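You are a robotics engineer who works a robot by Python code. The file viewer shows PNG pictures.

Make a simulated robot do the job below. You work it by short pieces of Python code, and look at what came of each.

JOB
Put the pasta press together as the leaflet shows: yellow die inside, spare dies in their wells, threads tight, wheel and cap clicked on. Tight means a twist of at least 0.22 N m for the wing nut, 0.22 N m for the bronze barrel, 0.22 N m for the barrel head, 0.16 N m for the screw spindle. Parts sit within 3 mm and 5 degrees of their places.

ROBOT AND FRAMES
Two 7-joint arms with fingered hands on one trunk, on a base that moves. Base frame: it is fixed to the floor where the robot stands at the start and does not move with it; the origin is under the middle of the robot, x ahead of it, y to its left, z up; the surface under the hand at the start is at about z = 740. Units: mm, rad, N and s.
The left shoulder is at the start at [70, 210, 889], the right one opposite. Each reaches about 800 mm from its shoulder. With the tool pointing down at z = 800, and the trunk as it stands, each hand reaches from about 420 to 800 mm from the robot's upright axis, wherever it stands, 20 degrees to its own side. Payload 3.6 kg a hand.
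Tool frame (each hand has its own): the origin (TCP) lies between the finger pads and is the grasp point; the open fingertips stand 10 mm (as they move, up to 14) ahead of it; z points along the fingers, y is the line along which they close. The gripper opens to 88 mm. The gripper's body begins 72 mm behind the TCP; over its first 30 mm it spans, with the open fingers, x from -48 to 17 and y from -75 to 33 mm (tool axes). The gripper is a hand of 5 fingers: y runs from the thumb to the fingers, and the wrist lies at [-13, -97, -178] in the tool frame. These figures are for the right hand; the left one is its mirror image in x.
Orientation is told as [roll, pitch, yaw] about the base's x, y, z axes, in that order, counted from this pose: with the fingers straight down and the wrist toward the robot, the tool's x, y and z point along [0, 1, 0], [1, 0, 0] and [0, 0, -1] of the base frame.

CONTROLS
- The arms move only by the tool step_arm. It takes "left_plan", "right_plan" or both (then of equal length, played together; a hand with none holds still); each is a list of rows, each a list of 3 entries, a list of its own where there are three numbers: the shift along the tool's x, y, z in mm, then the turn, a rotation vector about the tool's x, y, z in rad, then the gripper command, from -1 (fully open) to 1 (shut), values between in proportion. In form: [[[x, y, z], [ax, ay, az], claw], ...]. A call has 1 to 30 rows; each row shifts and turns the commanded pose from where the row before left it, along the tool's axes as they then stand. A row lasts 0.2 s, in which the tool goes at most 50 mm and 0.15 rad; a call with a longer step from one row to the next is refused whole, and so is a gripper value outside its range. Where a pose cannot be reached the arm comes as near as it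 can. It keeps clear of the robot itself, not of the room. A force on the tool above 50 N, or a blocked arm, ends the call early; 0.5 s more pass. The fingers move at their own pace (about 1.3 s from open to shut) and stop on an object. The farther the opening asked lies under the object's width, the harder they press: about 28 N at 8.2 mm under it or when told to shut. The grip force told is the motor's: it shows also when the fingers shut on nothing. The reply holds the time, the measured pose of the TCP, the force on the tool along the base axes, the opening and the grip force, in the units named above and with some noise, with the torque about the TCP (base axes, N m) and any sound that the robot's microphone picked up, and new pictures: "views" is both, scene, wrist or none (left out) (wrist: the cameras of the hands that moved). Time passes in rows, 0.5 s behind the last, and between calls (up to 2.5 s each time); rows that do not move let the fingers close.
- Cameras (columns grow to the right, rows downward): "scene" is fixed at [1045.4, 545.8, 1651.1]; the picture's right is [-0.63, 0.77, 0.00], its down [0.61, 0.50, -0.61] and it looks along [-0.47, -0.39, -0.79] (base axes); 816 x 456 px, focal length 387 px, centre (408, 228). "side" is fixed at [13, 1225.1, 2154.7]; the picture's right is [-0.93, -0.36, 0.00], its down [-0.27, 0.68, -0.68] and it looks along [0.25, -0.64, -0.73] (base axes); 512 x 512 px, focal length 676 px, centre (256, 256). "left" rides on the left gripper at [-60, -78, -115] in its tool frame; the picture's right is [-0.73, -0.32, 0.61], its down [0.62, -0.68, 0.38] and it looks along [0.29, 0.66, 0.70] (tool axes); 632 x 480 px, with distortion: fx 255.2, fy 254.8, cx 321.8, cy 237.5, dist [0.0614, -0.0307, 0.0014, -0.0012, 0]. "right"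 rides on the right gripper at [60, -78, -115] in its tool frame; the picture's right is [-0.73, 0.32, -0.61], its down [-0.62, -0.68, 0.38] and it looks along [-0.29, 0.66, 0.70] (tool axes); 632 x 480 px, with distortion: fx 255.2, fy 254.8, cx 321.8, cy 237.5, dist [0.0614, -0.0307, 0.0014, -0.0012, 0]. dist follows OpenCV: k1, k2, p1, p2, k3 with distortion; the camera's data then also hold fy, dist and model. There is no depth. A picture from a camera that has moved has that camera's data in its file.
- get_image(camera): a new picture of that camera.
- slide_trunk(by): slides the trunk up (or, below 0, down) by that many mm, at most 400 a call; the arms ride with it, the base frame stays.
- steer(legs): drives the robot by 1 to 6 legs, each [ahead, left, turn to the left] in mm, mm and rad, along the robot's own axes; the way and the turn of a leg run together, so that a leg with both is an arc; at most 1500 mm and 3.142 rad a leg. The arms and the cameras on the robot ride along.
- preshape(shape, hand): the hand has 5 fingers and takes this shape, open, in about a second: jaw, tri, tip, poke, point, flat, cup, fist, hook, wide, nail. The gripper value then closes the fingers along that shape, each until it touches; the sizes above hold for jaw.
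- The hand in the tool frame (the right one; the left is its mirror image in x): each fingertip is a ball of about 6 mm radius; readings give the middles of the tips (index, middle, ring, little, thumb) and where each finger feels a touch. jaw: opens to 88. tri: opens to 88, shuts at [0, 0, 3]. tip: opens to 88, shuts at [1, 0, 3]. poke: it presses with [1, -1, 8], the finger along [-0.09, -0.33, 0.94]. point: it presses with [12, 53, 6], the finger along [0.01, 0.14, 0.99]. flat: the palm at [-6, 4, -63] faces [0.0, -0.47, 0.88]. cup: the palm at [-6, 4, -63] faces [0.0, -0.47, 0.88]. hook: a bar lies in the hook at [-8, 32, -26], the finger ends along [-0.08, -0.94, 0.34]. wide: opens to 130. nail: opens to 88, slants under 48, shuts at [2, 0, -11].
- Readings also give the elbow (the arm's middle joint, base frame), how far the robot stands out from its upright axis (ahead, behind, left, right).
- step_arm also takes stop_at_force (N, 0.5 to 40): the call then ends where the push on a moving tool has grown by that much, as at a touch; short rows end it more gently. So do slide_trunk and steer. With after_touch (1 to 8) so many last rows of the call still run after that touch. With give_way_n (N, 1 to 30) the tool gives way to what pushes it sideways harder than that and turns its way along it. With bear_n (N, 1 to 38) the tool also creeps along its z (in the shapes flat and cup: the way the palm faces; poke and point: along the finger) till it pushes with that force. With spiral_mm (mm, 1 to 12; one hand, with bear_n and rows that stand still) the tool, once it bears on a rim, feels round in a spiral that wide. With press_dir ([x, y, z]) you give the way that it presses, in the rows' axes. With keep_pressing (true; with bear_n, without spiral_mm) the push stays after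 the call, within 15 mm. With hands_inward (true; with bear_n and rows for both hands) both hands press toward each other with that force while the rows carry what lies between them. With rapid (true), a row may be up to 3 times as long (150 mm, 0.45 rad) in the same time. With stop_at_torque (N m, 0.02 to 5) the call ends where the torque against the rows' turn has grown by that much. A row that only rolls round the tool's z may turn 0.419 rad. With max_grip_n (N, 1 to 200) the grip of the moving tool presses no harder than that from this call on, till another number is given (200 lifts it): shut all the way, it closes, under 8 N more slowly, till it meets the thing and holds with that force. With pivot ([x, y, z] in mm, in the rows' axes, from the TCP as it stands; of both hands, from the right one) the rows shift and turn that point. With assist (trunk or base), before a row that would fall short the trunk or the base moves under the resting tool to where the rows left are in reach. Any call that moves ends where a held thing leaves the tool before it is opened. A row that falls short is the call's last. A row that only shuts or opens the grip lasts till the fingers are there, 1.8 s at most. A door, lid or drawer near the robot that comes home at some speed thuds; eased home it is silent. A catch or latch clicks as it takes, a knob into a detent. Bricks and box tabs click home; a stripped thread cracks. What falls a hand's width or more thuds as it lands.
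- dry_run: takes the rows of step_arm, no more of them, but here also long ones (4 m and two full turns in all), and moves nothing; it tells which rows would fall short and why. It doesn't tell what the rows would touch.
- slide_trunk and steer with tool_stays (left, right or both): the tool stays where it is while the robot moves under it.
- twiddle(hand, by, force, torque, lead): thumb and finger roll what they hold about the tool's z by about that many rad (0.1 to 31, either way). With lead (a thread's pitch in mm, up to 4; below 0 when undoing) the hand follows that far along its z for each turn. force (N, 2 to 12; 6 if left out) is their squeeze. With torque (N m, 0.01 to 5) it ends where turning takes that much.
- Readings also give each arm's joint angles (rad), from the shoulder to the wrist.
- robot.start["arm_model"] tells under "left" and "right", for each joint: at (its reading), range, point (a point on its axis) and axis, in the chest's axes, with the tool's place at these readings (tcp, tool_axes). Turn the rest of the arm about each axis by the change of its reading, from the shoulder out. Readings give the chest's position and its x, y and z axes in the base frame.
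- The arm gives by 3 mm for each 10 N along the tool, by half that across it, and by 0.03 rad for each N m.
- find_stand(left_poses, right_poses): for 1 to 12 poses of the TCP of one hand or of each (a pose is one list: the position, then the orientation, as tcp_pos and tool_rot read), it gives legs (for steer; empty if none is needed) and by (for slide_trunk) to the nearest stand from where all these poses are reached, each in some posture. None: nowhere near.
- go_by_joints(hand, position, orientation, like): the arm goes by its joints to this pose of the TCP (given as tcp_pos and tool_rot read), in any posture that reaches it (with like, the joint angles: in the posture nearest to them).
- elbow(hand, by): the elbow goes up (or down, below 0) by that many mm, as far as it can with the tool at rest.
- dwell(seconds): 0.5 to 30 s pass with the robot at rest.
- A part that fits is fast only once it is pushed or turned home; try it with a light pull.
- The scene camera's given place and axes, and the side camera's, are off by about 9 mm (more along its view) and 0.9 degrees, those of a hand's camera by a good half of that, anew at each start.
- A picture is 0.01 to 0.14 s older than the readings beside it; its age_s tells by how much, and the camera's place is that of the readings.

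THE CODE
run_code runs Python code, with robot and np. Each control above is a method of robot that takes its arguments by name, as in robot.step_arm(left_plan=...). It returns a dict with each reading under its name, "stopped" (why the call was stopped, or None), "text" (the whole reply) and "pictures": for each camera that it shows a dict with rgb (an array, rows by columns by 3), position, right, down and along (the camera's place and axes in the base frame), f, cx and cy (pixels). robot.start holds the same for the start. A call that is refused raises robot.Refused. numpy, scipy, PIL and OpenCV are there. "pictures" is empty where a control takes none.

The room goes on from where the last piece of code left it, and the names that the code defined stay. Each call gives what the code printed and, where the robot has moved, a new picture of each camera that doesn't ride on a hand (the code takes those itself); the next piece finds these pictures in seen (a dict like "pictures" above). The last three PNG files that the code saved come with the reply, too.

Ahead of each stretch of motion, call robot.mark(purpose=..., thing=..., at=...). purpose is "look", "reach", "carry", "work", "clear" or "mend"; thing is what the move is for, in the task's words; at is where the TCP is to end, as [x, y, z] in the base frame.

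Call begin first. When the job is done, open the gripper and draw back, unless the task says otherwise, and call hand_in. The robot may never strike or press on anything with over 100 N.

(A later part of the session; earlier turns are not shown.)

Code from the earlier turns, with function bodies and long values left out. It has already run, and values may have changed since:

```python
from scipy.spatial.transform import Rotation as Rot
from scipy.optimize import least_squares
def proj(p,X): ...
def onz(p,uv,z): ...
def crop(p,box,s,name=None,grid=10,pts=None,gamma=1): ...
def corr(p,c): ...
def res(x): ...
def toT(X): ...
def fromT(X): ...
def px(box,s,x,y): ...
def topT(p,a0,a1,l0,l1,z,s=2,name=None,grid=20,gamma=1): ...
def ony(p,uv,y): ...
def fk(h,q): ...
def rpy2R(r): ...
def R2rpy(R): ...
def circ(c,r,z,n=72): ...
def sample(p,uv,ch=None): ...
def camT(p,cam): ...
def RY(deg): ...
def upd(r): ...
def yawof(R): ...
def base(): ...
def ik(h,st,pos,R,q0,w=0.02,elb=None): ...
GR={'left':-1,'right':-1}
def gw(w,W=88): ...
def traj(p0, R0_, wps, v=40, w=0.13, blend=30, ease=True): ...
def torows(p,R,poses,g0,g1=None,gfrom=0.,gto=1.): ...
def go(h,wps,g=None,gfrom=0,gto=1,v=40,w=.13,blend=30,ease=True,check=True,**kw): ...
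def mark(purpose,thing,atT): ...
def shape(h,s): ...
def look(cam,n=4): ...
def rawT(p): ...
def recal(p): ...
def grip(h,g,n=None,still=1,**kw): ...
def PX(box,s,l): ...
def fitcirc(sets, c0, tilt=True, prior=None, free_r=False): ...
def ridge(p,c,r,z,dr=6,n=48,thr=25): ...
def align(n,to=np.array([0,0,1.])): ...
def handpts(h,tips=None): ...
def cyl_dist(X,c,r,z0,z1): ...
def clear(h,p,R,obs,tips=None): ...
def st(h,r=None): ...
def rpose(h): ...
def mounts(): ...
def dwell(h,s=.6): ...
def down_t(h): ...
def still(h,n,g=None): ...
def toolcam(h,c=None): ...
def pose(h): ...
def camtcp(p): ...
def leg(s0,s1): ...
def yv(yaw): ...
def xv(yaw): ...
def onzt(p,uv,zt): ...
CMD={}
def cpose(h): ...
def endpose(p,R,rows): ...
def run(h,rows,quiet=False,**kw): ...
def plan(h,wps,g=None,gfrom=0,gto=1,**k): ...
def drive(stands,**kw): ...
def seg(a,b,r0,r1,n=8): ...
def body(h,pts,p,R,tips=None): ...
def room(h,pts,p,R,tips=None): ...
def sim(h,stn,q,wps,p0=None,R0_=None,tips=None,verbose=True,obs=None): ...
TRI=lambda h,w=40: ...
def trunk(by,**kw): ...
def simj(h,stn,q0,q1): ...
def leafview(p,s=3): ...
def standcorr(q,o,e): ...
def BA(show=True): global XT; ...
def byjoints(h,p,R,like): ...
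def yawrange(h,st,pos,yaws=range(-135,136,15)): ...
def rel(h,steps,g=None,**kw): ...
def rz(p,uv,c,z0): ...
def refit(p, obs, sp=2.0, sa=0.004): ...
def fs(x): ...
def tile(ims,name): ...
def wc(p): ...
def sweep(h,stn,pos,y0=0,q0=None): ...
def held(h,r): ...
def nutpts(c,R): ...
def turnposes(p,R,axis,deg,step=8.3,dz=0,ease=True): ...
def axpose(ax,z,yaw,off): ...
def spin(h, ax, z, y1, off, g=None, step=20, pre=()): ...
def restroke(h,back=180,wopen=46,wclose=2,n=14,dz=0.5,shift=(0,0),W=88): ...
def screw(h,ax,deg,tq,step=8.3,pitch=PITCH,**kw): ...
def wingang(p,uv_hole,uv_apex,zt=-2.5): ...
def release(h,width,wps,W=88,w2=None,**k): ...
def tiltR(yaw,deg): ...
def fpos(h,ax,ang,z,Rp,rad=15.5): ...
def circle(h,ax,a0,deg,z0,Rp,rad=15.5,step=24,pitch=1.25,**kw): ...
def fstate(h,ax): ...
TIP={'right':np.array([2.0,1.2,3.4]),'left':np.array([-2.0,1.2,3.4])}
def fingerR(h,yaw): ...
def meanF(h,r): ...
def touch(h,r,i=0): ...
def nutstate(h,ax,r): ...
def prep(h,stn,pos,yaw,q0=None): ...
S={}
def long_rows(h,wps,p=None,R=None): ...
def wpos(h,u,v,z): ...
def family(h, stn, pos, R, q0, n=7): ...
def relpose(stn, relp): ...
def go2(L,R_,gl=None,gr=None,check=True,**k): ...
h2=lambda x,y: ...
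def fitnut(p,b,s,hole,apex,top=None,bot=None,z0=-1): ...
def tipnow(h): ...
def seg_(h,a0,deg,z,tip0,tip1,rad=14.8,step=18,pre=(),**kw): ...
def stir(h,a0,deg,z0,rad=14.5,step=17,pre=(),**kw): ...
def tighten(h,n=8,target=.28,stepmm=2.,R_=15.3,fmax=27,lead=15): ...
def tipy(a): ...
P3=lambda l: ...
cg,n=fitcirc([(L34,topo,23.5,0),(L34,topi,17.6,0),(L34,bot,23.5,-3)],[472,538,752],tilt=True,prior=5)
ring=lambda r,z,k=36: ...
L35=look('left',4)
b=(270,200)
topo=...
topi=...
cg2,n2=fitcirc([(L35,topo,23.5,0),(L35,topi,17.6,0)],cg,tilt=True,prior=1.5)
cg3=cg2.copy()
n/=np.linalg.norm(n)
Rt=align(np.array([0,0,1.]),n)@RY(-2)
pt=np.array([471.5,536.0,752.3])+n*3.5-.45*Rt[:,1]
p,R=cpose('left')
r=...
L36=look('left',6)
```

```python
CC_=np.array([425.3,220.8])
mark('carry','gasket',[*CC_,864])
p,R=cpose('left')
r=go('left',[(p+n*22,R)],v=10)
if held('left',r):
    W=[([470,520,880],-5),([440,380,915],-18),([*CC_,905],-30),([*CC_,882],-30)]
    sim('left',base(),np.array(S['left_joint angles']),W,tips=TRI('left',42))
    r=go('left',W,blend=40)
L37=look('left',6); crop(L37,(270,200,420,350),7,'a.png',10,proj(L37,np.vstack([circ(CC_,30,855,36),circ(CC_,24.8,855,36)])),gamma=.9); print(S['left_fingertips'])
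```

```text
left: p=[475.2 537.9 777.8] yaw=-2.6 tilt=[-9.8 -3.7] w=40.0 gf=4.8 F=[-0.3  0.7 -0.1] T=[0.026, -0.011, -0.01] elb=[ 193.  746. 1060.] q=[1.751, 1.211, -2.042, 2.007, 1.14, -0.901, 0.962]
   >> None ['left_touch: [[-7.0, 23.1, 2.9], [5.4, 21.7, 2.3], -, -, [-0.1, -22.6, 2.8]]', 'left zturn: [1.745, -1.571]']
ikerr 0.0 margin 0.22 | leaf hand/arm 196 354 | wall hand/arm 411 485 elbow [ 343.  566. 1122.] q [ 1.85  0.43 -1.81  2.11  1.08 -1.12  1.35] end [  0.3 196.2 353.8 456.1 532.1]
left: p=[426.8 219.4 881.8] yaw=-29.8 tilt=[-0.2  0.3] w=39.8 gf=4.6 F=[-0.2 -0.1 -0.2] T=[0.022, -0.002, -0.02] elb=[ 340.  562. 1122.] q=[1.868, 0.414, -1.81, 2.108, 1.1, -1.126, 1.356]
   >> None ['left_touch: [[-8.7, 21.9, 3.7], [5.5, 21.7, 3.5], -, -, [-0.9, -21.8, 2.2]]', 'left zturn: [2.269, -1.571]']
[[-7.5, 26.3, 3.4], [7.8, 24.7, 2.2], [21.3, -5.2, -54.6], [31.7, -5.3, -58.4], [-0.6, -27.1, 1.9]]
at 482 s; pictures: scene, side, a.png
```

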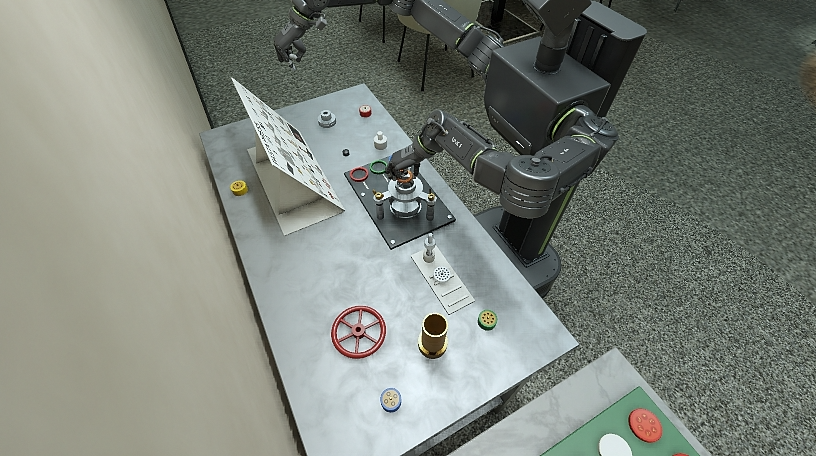

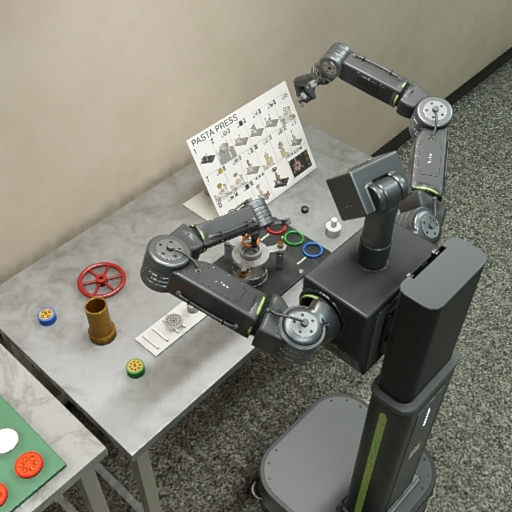

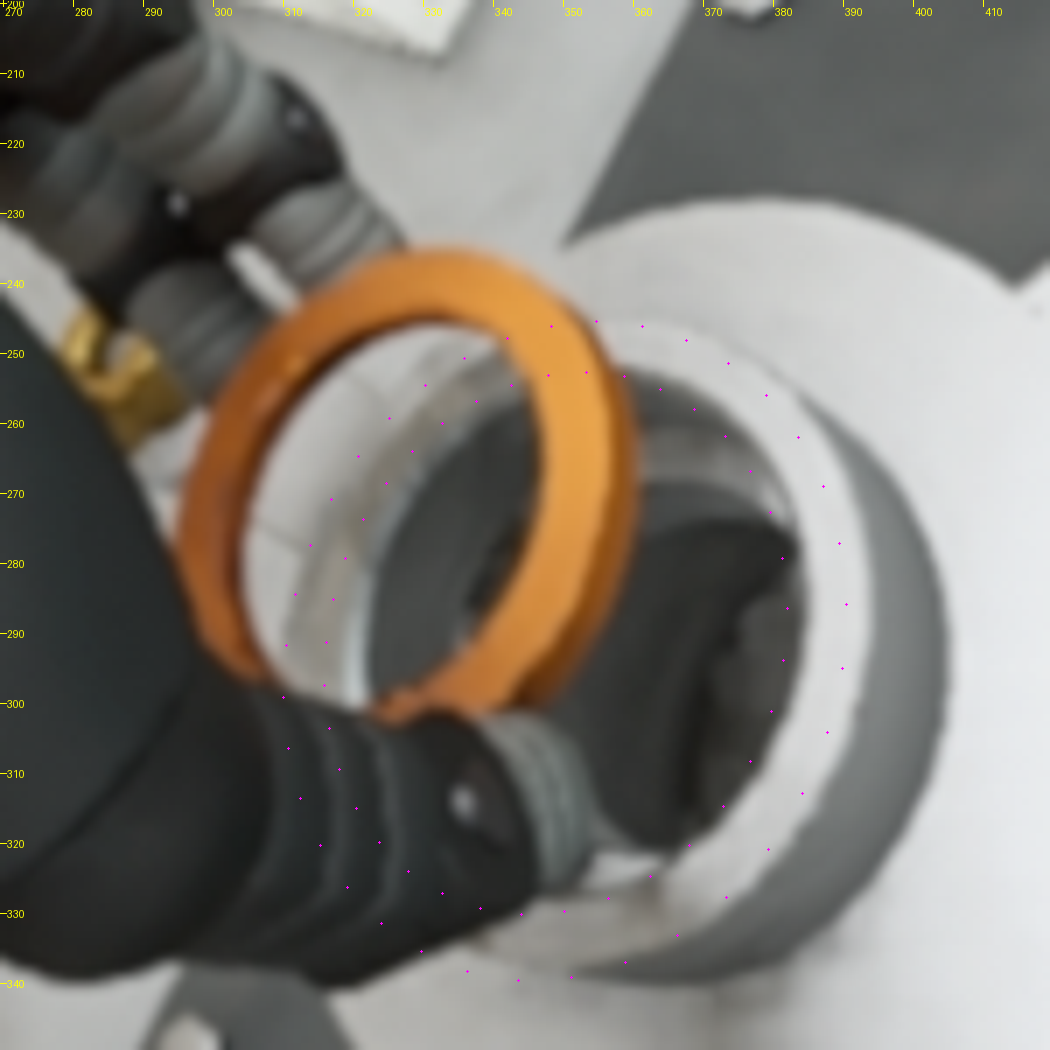

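```python
b=(270,200)
co=PX(b,7,[(700,330),(800,395),(850,490),(875,600),(865,720),(820,820),(760,895),(680,945),(580,970),(285,650),(300,570),(340,490),(400,395)])
ci=PX(b,7,[(650,365),(740,420),(795,520),(812,620),(795,730),(740,810),(670,870),(590,890),(342,660),(355,570),(400,470),(470,400)])
cc,_=fitcirc([(L37,co,30,0),(L37,ci,25.3,0)],[*CC_,855],tilt=False,prior=.01,free_r=True)
cc2,_=fitcirc([(L37,co,30.3,0),(L37,ci,25.5,0)],[*CC_,855],tilt=False,prior=3)
topo=PX(b,7,[(440,245),(510,265),(570,320),(605,400),(612,480),(595,570),(555,650),(510,705),(175,545),(195,455),(240,370),(300,300),(370,258)])
topi=PX(b,7,[(440,308),(495,330),(535,385),(545,460),(530,550),(495,620),(440,680),(225,570),(235,480),(280,395),(340,335)])
pc,Rc=camtcp(L37)
for zt in (1.2,):
    cw,n=fitcirc([(L37,topo,23.5,0),(L37,topi,17.6,0)],pc+Rc[:,2]*zt,tilt=True,prior=.01,free_r=True); print('tool',((cw-pc)@Rc).round(1))
cw2,n2=fitcirc([(L37,topo,23.5,0),(L37,topi,17.6,0)],pc+Rc[:,2]*zt,tilt=True,prior=3); print('tool',((cw2-pc)@Rc).round(1),pc)
```

```text
centre [424.25 219.29 855.  ] tilt deg [-0.  0.] dr [ 0.89 -0.24] rms 0.53
centre [423.76 219.45 855.66] tilt deg [-0. -0.] dr [0. 0.] rms 0.72
centre [427.62 216.85 880.35] tilt deg [1.  1.1] dr [-0.55 -0.56] rms 0.19
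tool [-1.4  1.9  1.2]
centre [429.96 217.07 877.72] tilt deg [1.3 1.2] dr [0. 0.] rms 0.21
tool [-0.1  3.9  3.8] [426.67 219.03 881.55]
at 482 s; pictures: none, as the robot has not moved
```

```python
p,R=cpose('left'); d=np.array([-3.6,2.4])
dR=Rot.from_rotvec(.8*Rot.from_matrix(align(n)).as_rotvec()).as_matrix(); Rn=dR@R
r=run('left',torows(p,R,[(p+[*(d*.6),-4],Rn)]+[(p+[*d,-z],Rn) for z in (9,12,14,15.5,16.5)],GR['left']),stop_at_force=2)
L38=look('left',6); crop(L38,(270,200,420,350),7,'a.png',10,gamma=.9); print(S['left_fingertips'])
```

```text
left: p=[423.2 221.5 866.1] yaw=-29.8 tilt=[0.7 1.1] w=34.6 gf=3.2 F=[ 0.9 -0.4  0.8] T=[0.03, 0.033, -0.03] elb=[ 344.  563. 1114.] q=[1.84, 0.412, -1.834, 2.135, 1.031, -1.138, 1.395]
   >> stopped in row 6 (left hand): the force on the tool changed by as much as was asked; the commanded pose now lies on the row's line, as far along as the tool got ['left_touch: [[-8.6, 21.5, 4.0], -, -, -, [-0.3, -22.0, 1.6]]', 'left zturn: [2.269, -1.571]', "stopped in row 6 (left hand): the force on the tool changed by as much as was asked; the commanded pose now lies on the row's line, as far along as the tool got"]
[[-8.4, 23.6, 4.8], [8.3, 21.8, 3.0], [20.7, -5.1, -52.6], [31.7, -5.3, -58.4], [1.0, -24.7, 1.4]]
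at 484 s; pictures: scene, side, a.png
```

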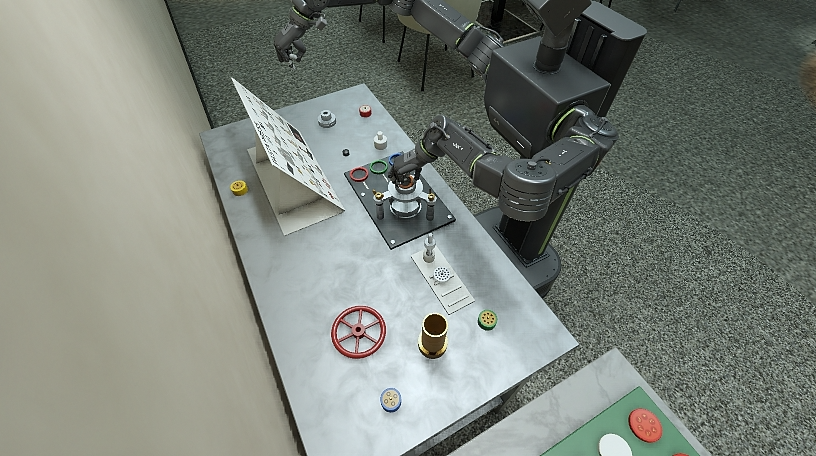

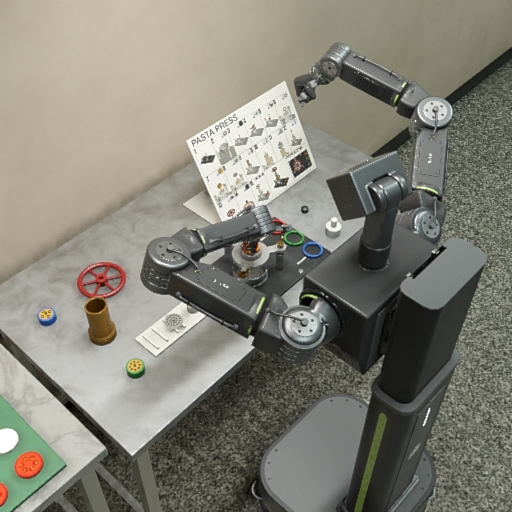

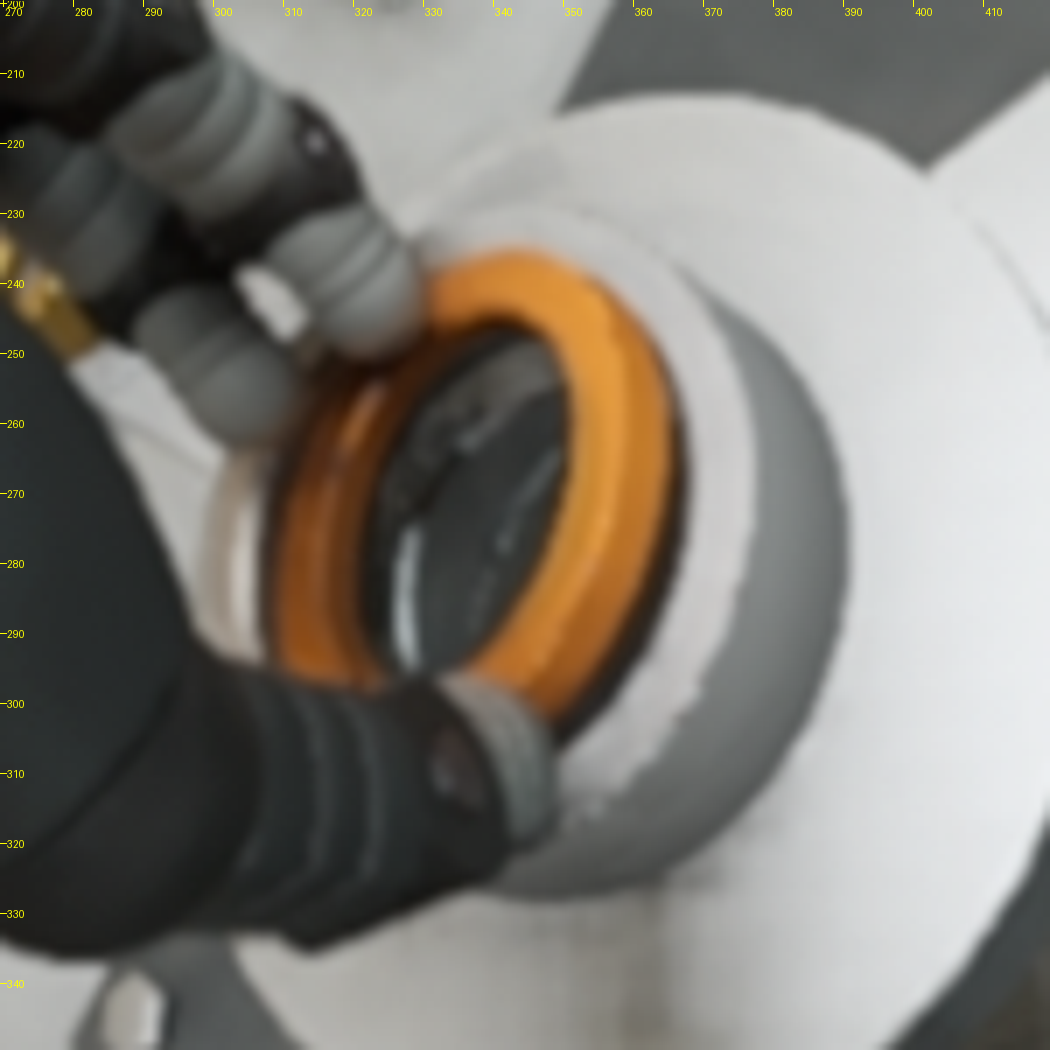

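```python
co=PX(b,7,[(510,200),(600,215),(680,265),(735,350),(758,460),(748,570),(710,680),(660,760),(600,815),(200,560),(215,490)])
ci=PX(b,7,[(640,320),(680,400),(692,490),(675,590),(630,670),(565,750),(240,490),(230,580),(238,645)])
cc,_=fitcirc([(L38,co,30.5,0),(L38,ci,25.2,0)],[*CC_,855],tilt=False,prior=.01,free_r=True)
topo=PX(b,7,[(430,275),(480,252),(530,250),(580,285),(615,350),(626,440),(610,540),(575,620),(520,690),(280,520),(272,600),(285,670),(310,410)])
topi=PX(b,7,[(490,315),(540,325),(570,385),(570,470),(545,560),(505,630),(465,670),(322,560),(330,640),(345,460),(390,380),(440,332)])
bot=PX(b,7,[(620,300),(660,380),(670,470),(650,560),(610,640),(560,705)])
pc,Rc=camtcp(L38)
cw,n=fitcirc([(L38,topo,23,0),(L38,topi,17.1,0),(L38,bot,23,-3.2)],pc+Rc[:,2]*7,tilt=True,prior=5)
Rg=align(np.array([0,0,1.]),n); cg=cw
P=np.vstack([ring(23,0),ring(23,-3.2)]); print('z range',P[:,2].min(),P[:,2].max(),'max radius from collar axis',np.linalg.norm(P[:,:2]-cc[:2],axis=1).max().round(1), P[np.linalg.norm(P[:,:2]-cc[:2],axis=1).argmax()].round(1))
crop(L38,(270,200,420,350),7,'a.png',10,proj(L38,np.vstack([P,ring(17.1,0),circ(cc,25,855,36)])),gamma=.8)
```

```text
centre [424.83 217.97 855.  ] tilt deg [0. 0.] dr [-0.35 -0.62] rms 0.42
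centre [424.72 216.51 857.35] tilt deg [12.9  3.7] dr [0. 0. 0.] rms 0.69
z range 849.0168150333103 862.5739544035381 max radius from collar axis 24.7 [420.3 193.7 856.5]
at 484 s; pictures: a.png
```

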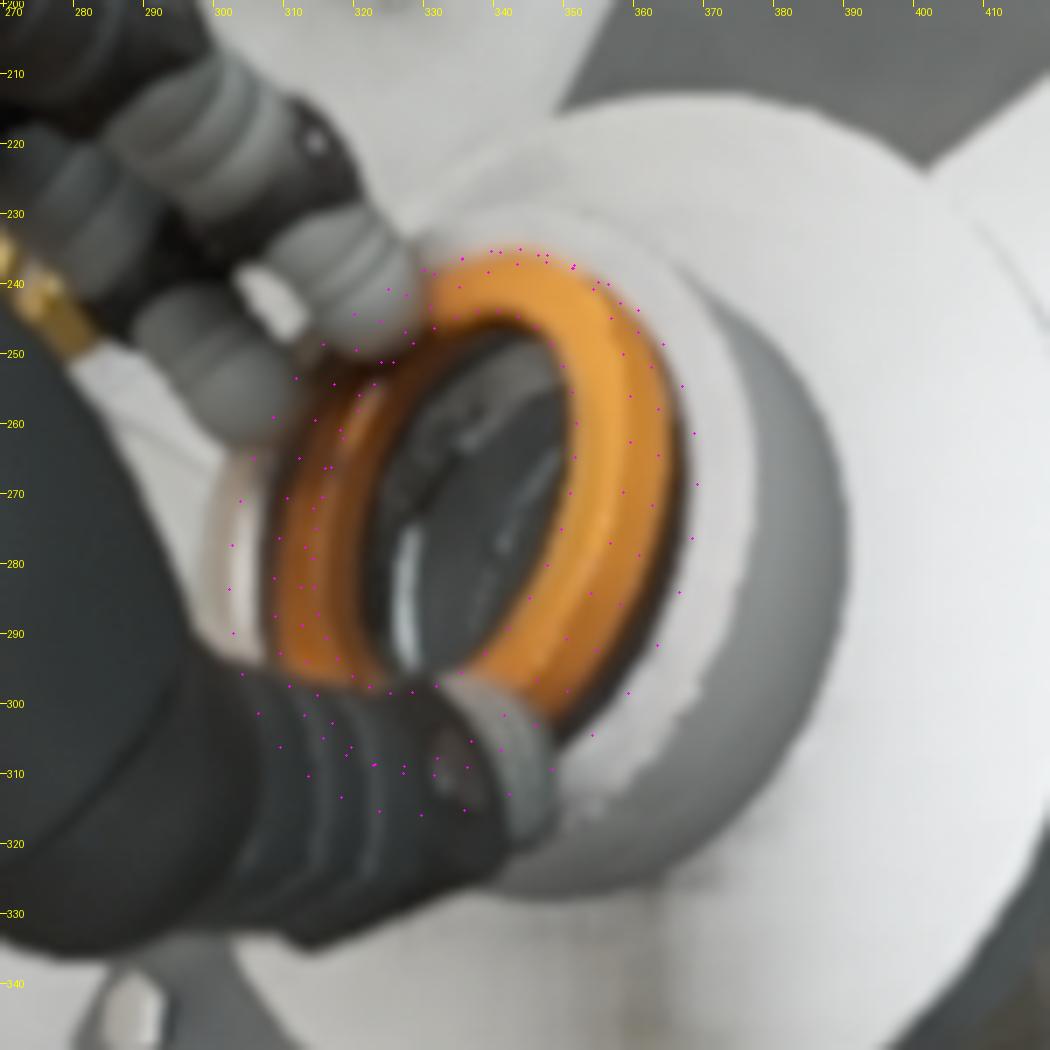

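```python
mark('clear','gasket',[425,235,905])
p,R=cpose('left'); g=gw(58)
rows=still('left',2,g)+torows(p,R,traj(p,R,[(p+[0,0,38],R)],v=18),g)
r=run('left',rows)
L39=look('left',6); crop(L39,(300,220,450,370),7,'a.png',10,proj(L39,np.vstack([circ(cc,25,855,36),circ(cc,23,840,36)])),gamma=.7)
```

```text
left: p=[422.4 222.9 904.3] yaw=-29.8 tilt=[0.8 1. ] w=58.2 gf=0.1 F=[-0.6 -0.7 -0.8] T=[0.013, -0.006, -0.01] elb=[ 336.  568. 1134.] q=[1.902, 0.429, -1.768, 2.133, 1.147, -1.169, 1.339]
   >> None ['left zturn: [2.269, -1.571]']
at 487 s; pictures: scene, side, a.png
```

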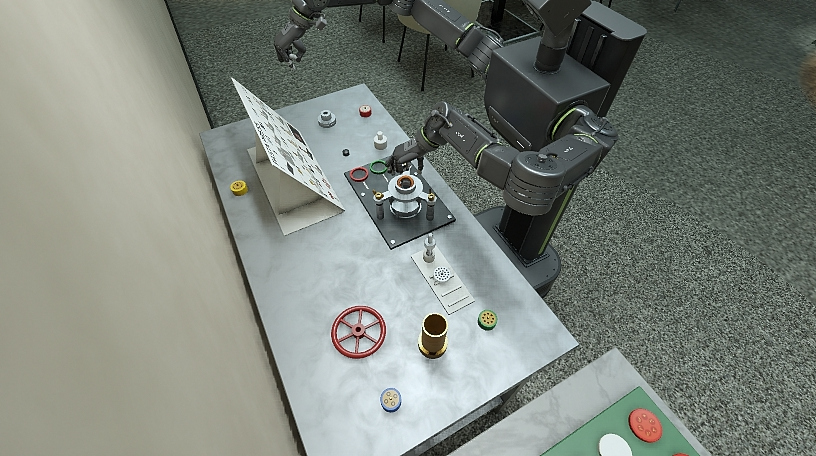

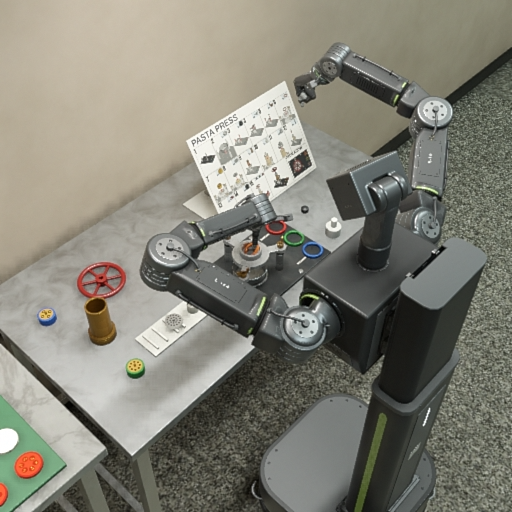

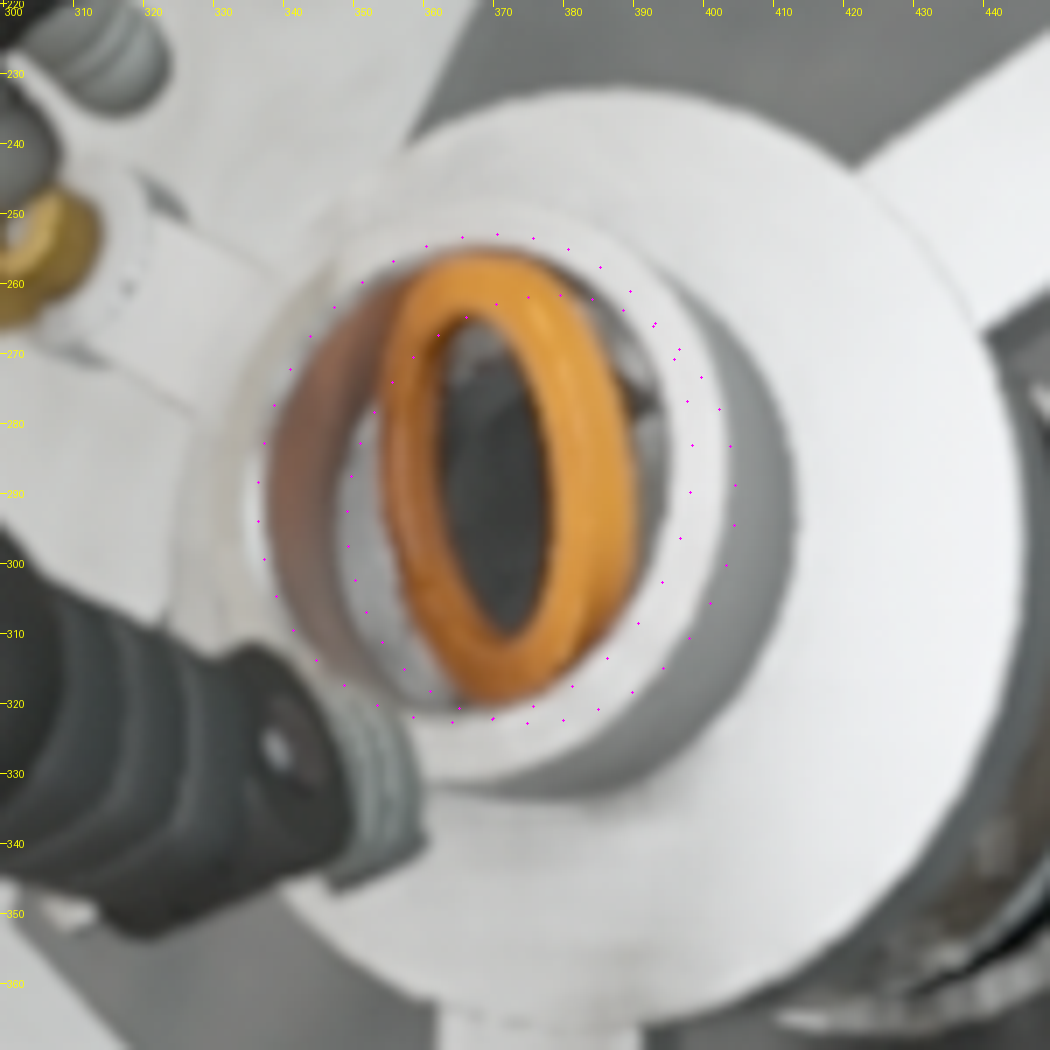

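```python
b=(300,220)
co=PX(b,7,[(660,268),(712,370),(730,480),(715,590),(660,690),(570,762),(470,785),(175,540),(195,420),(250,320),(480,192)])
ci=PX(b,7,[(520,248),(590,280),(650,365),(672,470),(655,570),(600,655),(520,705),(440,718),(262,480),(285,385),(350,295),(430,252)])
cc,_=fitcirc([(L39,co,30.5,0),(L39,ci,24.8,0)],[*CC_,855],tilt=False,prior=.01,free_r=True)
topo=PX(b,7,[(480,252),(430,270),(395,330),(380,420),(388,520),(415,610),(460,685),(505,706),(555,680),(590,600),(600,490),(585,390),(555,305),(520,262)])
topi=PX(b,7,[(468,310),(432,345),(418,430),(425,520),(455,610),(500,650),(535,625),(553,540),(548,450),(525,370),(500,325)])
bot=PX(b,7,[(585,305),(620,400),(637,500),(632,580),(600,645)])
def fitring(p,sets,c0,n0):
    def f(x):
        n=np.array([x[3],x[4],1.]); n/=np.linalg.norm(n); Rg=align(np.array([0,0,1.]),n); r=[]
        for uv,rad,hh in sets:
            Q=proj(p,circ([0,0],rad,hh,360)@Rg.T+x[:3]); r.append(np.linalg.norm(uv[:,None]-Q[None],axis=2).min(1))
        return np.concatenate(r)
    s=least_squares(f,np.r_[c0,n0],loss='soft_l1',f_scale=.5,diff_step=None,x_scale=[1,1,1,.03,.03]); n=np.array([*s.x[3:],1]); n/=np.linalg.norm(n)
    print('c',s.x[:3].round(1),'tilt',np.degrees(np.arccos(n[2])).round(1),'az',np.degrees(np.arctan2(n[1],n[0])).round(0),'rms',np.sqrt(np.mean(s.fun**2)).round(2)); return s.x[:3],n
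cg,n=fitring(L39,[(topo,23,0),(topi,17.1,0),(bot,23,-3.5)],[*cc[:2],850],[.2,.45])
Rg=align(np.array([0,0,1.]),n); P=np.vstack([ring(23,0),ring(23,-3.5)]); print(P[P[:,2].argmin()],P[P[:,2].argmax()],np.linalg.norm(P[:,:2]-cc[:2],axis=1).max())
crop(L39,(300,220,450,370),7,'a.png',10,proj(L39,np.vstack([P,ring(17.1,0)])),gamma=.7)
pS=look('scene',8); pD=look('side',8); u=proj(pS,np.r_[CC_,850])[0].astype(int); v=proj(pD,np.r_[CC_,850])[0].astype(int)
tile([crop(pS,(u[0]-18,u[1]-18,u[0]+18,u[1]+18),14,None,5),crop(pD,(v[0]-18,v[1]-18,v[0]+18,v[1]+18),14,None,5)],'b.png')
```

```text
centre [426.19 219.44 855.  ] tilt deg [-0. -0.] dr [ 0.57 -0.23] rms 1.07
c [424.7 217.6 851.1] tilt 35.9 az 49.0 rms 0.89
[435.21 230.4  834.78] [412.78 203.25 864.58] 24.28040949866932
at 487 s; pictures: a.png, b.png
```

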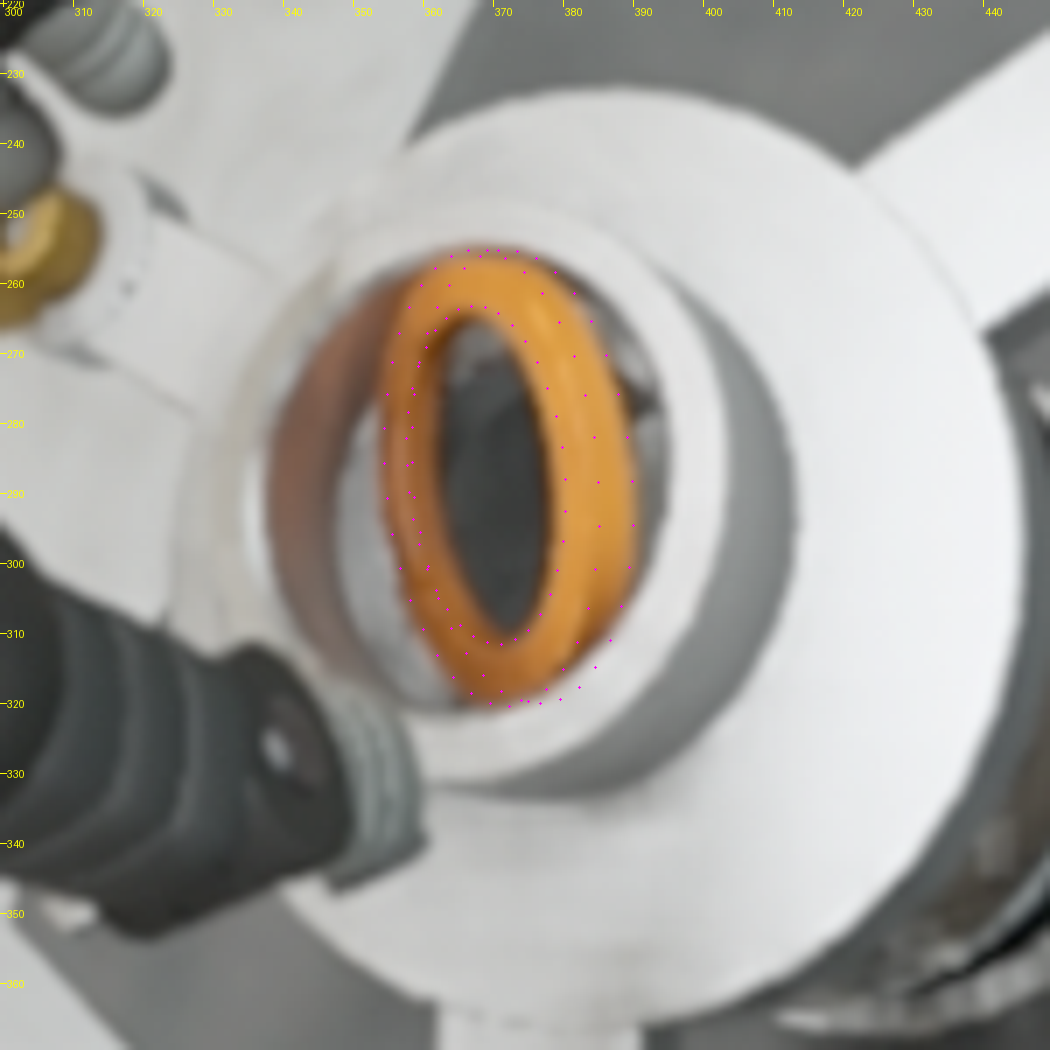

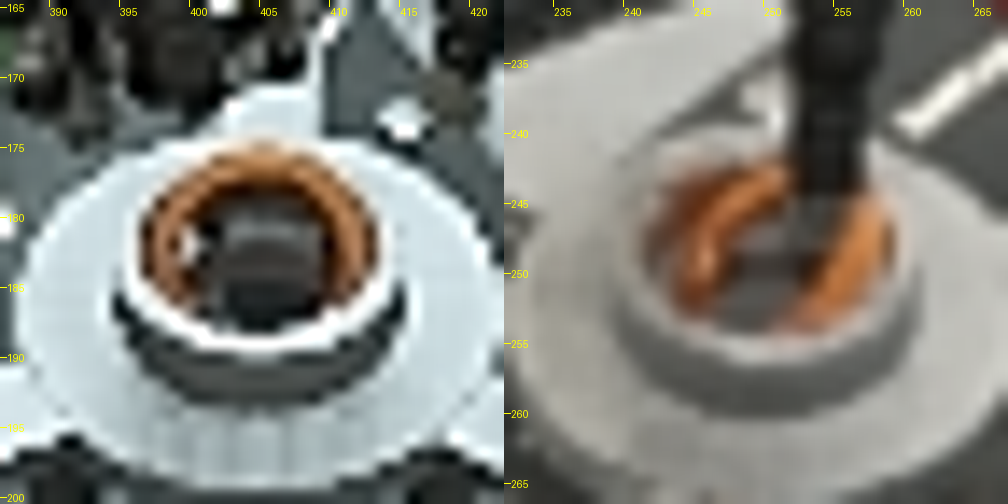

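```python
h='left'; AX=np.array([425.2,219.4]); az=229
mark('mend','gasket',[*(AX+17.5*yv(az)),848])
shape('left','poke')
lean=np.r_[np.sin(np.radians(7))*yv(az-180),np.cos(np.radians(7))]
Rp=align(np.array([0,0,1.]),lean)@fingerR('left',-41); TIP['left']=np.array([-1.5,1.2,2.9])
CMD.pop(h,None)
r=go(h,[(fpos(h,AX,az,884,Rp,17.3),Rp),(fpos(h,AX,az,876,Rp,17.3),Rp)],v=18,w=.12,blend=5); fstate(h,AX)
L40=look('left',6); crop(L40,(280,210,410,340),8,'a.png',10,proj(L40,np.vstack([circ(AX,25,855,36),ring(23,0)])),gamma=.7)
```

```text
left: p=[422.3 223.  904.4] yaw=-29.8 tilt=[0.8 1. ] w=0.0 gf=0.0 F=[-0.9  0.4  1. ] T=[-0.035, 0.008, 0.04] elb=[ 336.  570. 1134.] q=[1.902, 0.429, -1.768, 2.135, 1.147, -1.169, 1.339]
[[-0.7, 4.6, 3.4], [8.2, -3.3, -34.7], [20.6, -5.8, -42.7], [31.7, -6.9, -46.2], [-9.1, 2.5, -33.0]]
left: p=[413.6 209.1 877.5] yaw=-37.9 tilt=[  6.6 -21. ] w=0.0 gf=0.1 F=[ 0.  -0.1  0.2] T=[-0.006, -0.013, -0.01] elb=[ 321.  629. 1057.] q=[1.637, 0.653, -1.772, 2.297, 0.574, -0.838, 1.478]
   >> None ['left zturn: [4.363, -2.793]']
   tip [-2.8, 1.2, 2.6] r 18.6 ang -131 z 876.0 torque about stud -0.009
at 491 s; pictures: scene, side, a.png
```

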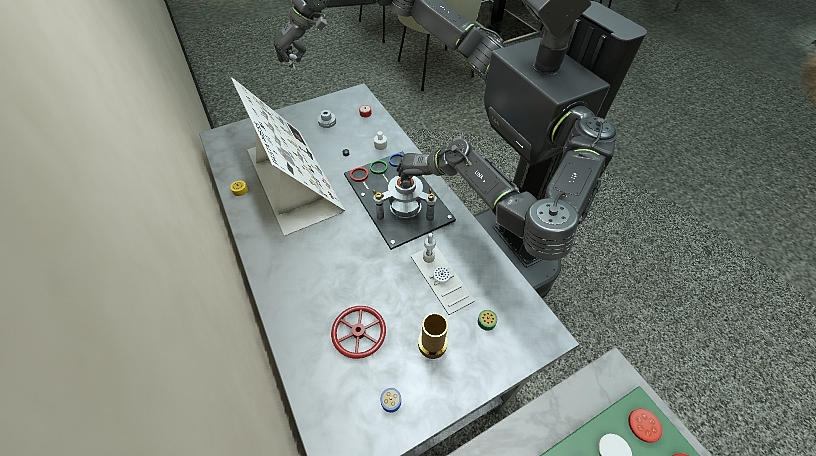

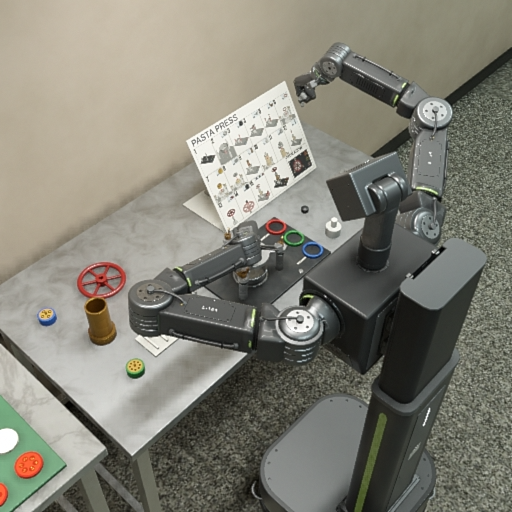

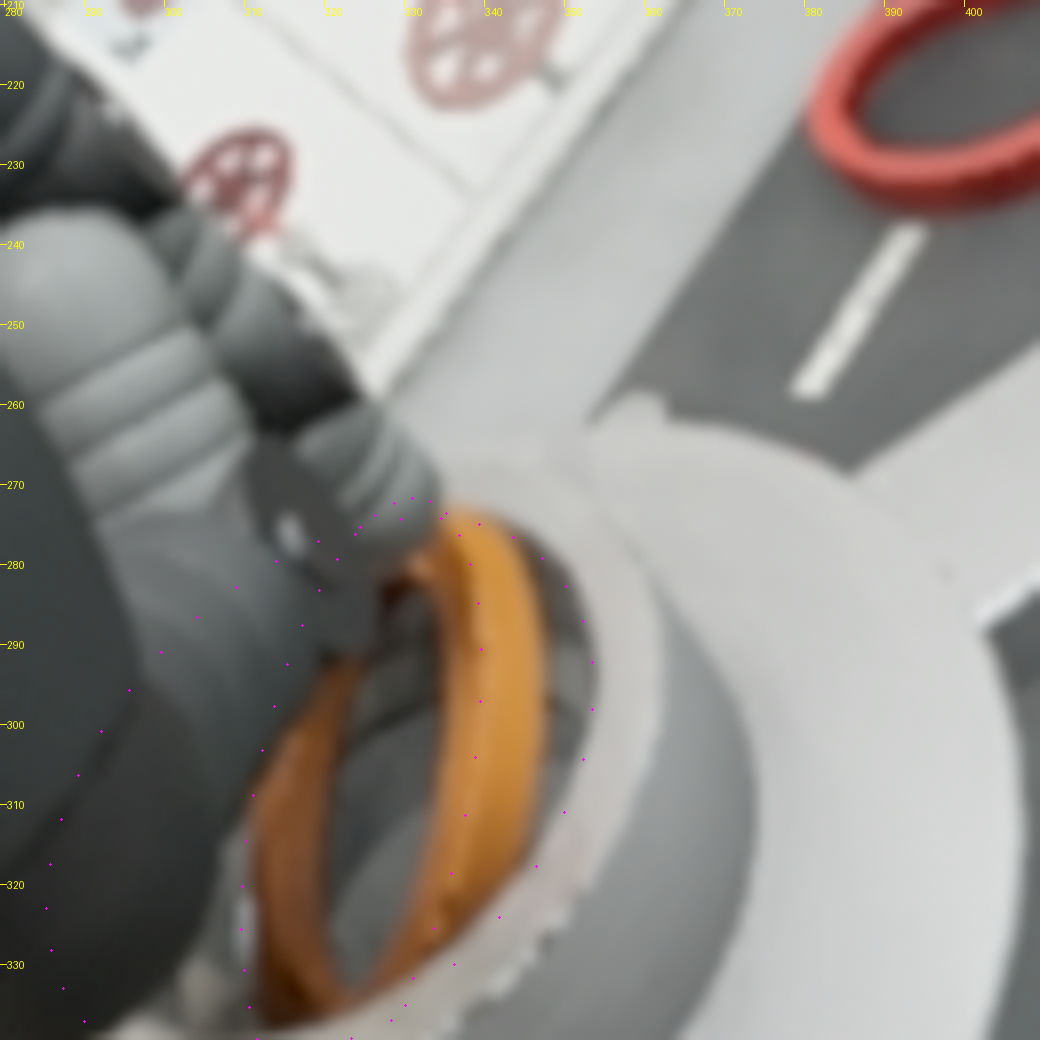

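```python
d=.8*yv(az-180)
r=rel(h,[[*d,-z] for z in np.arange(3,31,2.5)],stop_at_force=6); fstate(h,AX)
L41=look('left',6); crop(L41,(280,200,410,330),8,'a.png',10,gamma=.7)
```

```text
left: p=[414.4 209.3 867.8] yaw=-37.8 tilt=[  6.6 -20.9] w=0.0 gf=0.1 F=[0.1 0.3 0. ] T=[-0.017, 0.015, 0.0] elb=[ 322.  628. 1047.] q=[1.606, 0.651, -1.773, 2.29, 0.543, -0.838, 1.477]
   >> stopped in row 7 (left hand): the force on the tool changed by as much as was asked; the commanded pose now lies on the row's line, as far along as the tool got ['left_touch: [[-4.3, 3.9, 8.7], -, -, -, -]', 'left zturn: [4.189, -2.793]', "stopped in row 7 (left hand): the force on the tool changed by as much as was asked; the commanded pose now lies on the row's line, as far along as the tool got"]
   tip [-2.9, -0.2, 3.0] r 18.2 ang -133 z 865.6 torque about stud -0.002
at 492 s; pictures: scene, side, a.png
```

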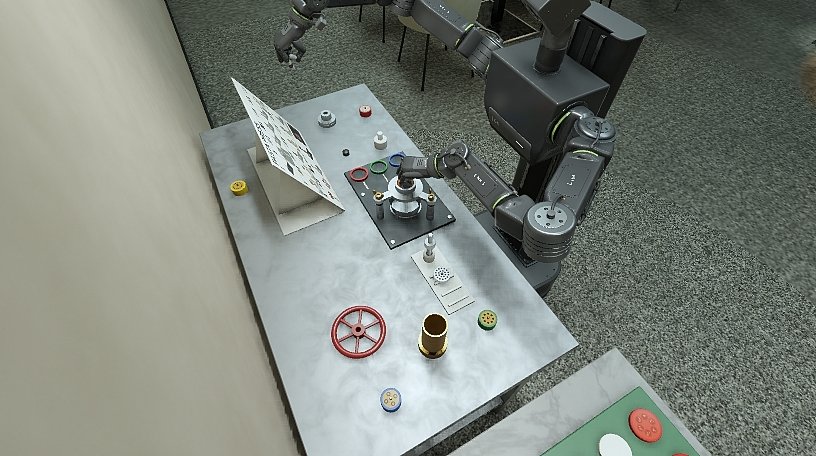

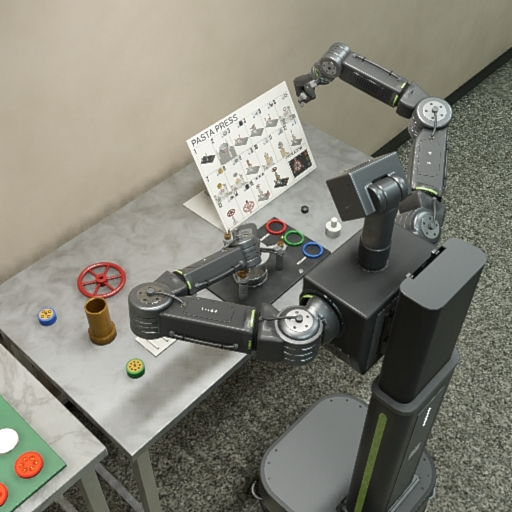

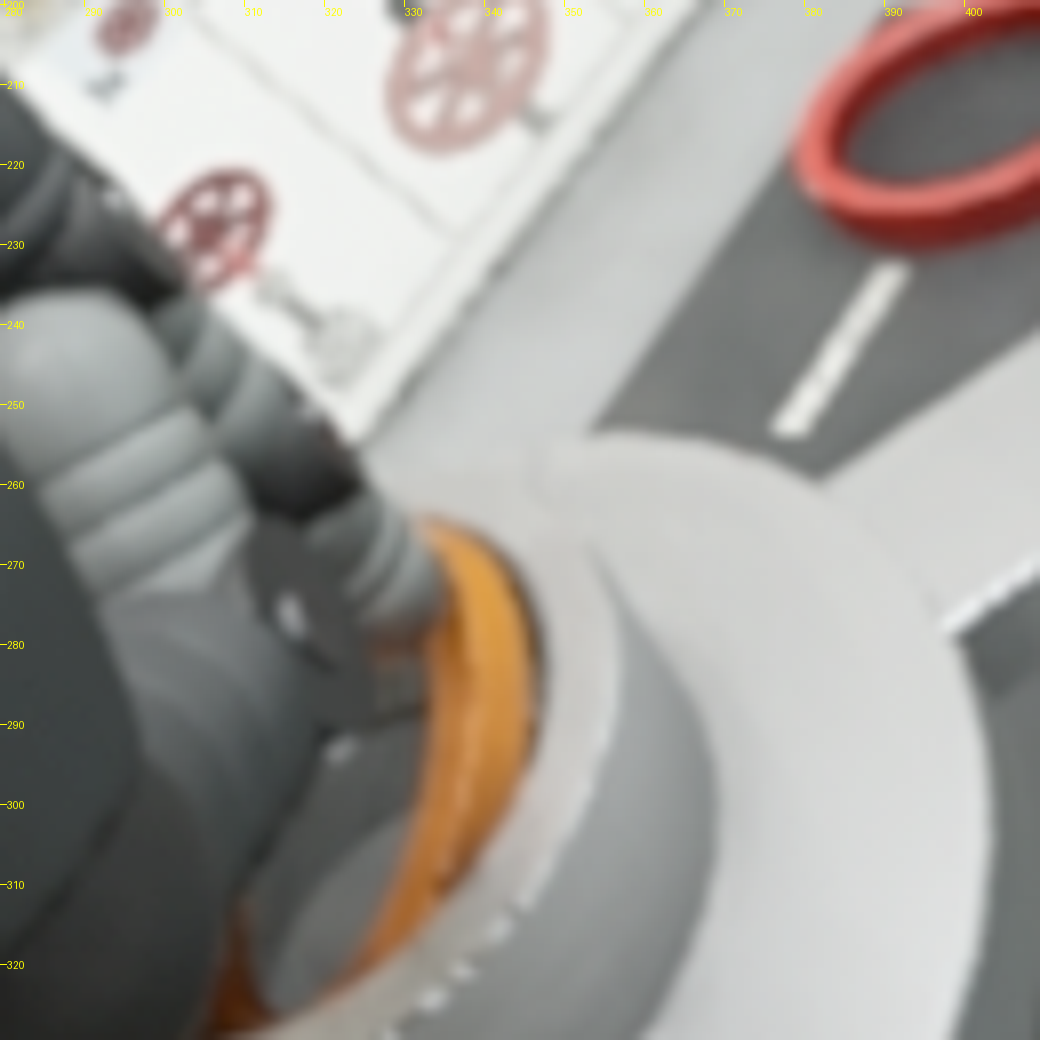

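```python
lean=np.r_[np.sin(np.radians(8))*yv(az),np.cos(np.radians(8))]
Rp=align(np.array([0,0,1.]),lean)@fingerR('left',-41); TIP['left']=np.array([-2.3,.5,2.9])
CMD.pop(h,None)
tp=lambda x,z: fpos(h,AX,49,z,Rp,x)
r=go(h,[(tp(-8,871),None),(tp(0,868),Rp),(tp(0.5,855),Rp)],v=8,w=.1,blend=4); fstate(h,AX)
L41=look('left',6); crop(L41,(270,190,400,320),8,'a.png',10,gamma=.7)
```

```text
left: p=[425.  221.4 857.3] yaw=-42.6 tilt=[ 15.5 -11. ] w=0.0 gf=0.1 F=[ 0.2  0.4 -0.3] T=[0.008, 0.035, 0.02] elb=[ 331.  613. 1058.] q=[1.646, 0.592, -1.831, 2.302, 0.468, -1.004, 1.384]
   >> None ['left zturn: [3.142, -1.571]']
   tip [-1.2, 0.0, 3.0] r 0.6 ang 105 z 854.4 torque about stud 0.020
at 494 s; pictures: scene, side, a.png
```

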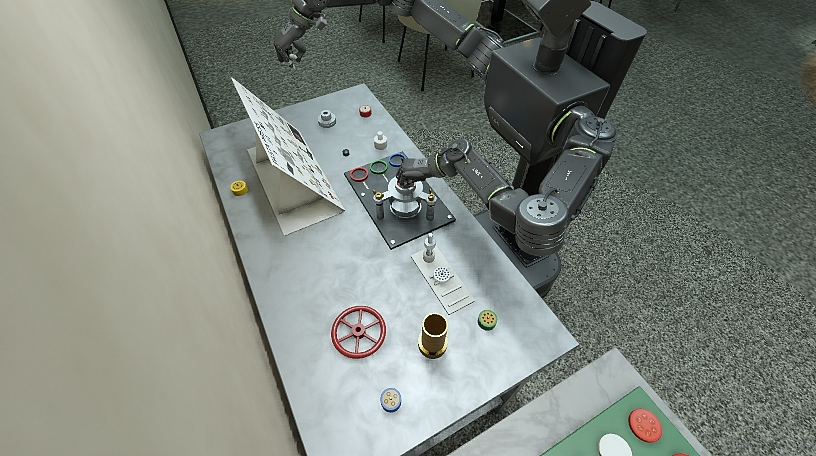

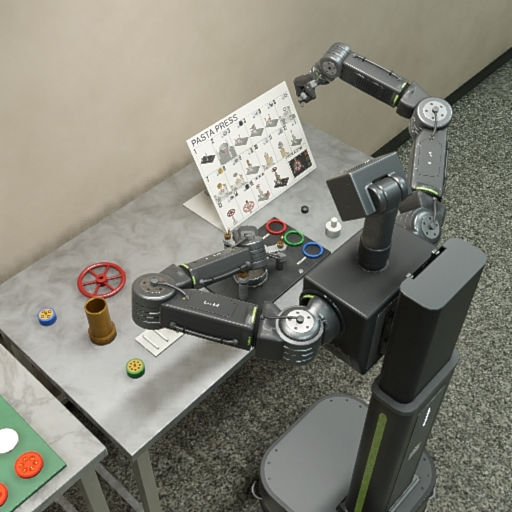

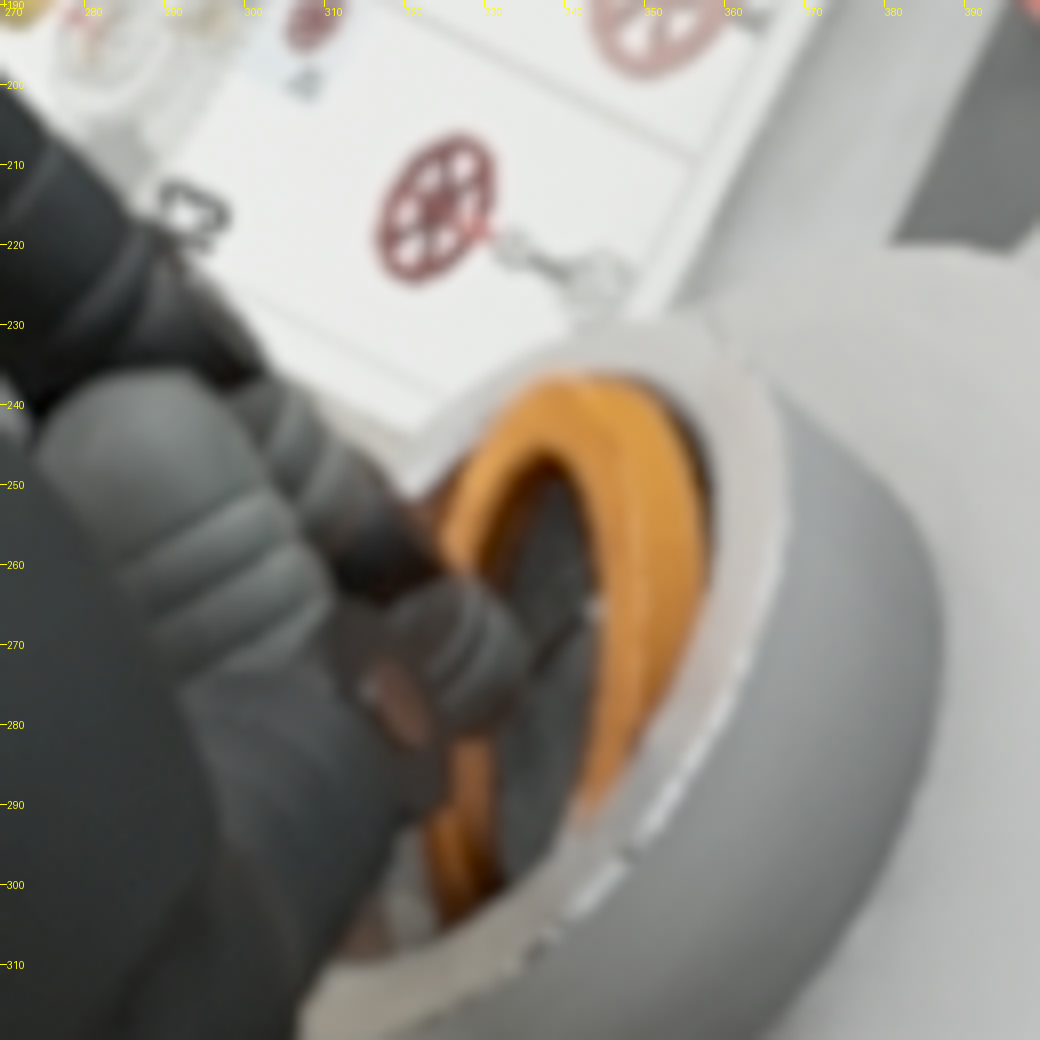

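```python
p,R=cpose(h)
poses=[(tp(.5,z),Rp) for z in (850,845,841,838,836)]+[(tp(x,836),Rp) for x in (2,3.3,4.6,5.9,7.2,8.5)]
r=run(h,torows(p,R,poses,GR[h]),stop_at_force=2); fstate(h,AX)
L41=look('left',6); crop(L41,(270,170,400,300),8,'a.png',10,gamma=.7)
```

```text
left: p=[428.6 229.3 846.6] yaw=-43.0 tilt=[ 15.5 -10.4] w=0.0 gf=0.1 F=[-9.2  7.1 29.6] T=[0.034, 0.486, -0.06] elb=[ 329.  617. 1052.] q=[1.628, 0.607, -1.861, 2.283, 0.44, -0.972, 1.374]
   >> None ['left zturn: [3.316, -1.571]']
   tip [-1.2, 0.0, 3.0] r 9.1 ang 68 z 843.7 torque about stud 0.055
at 497 s; pictures: scene, side, a.png
```

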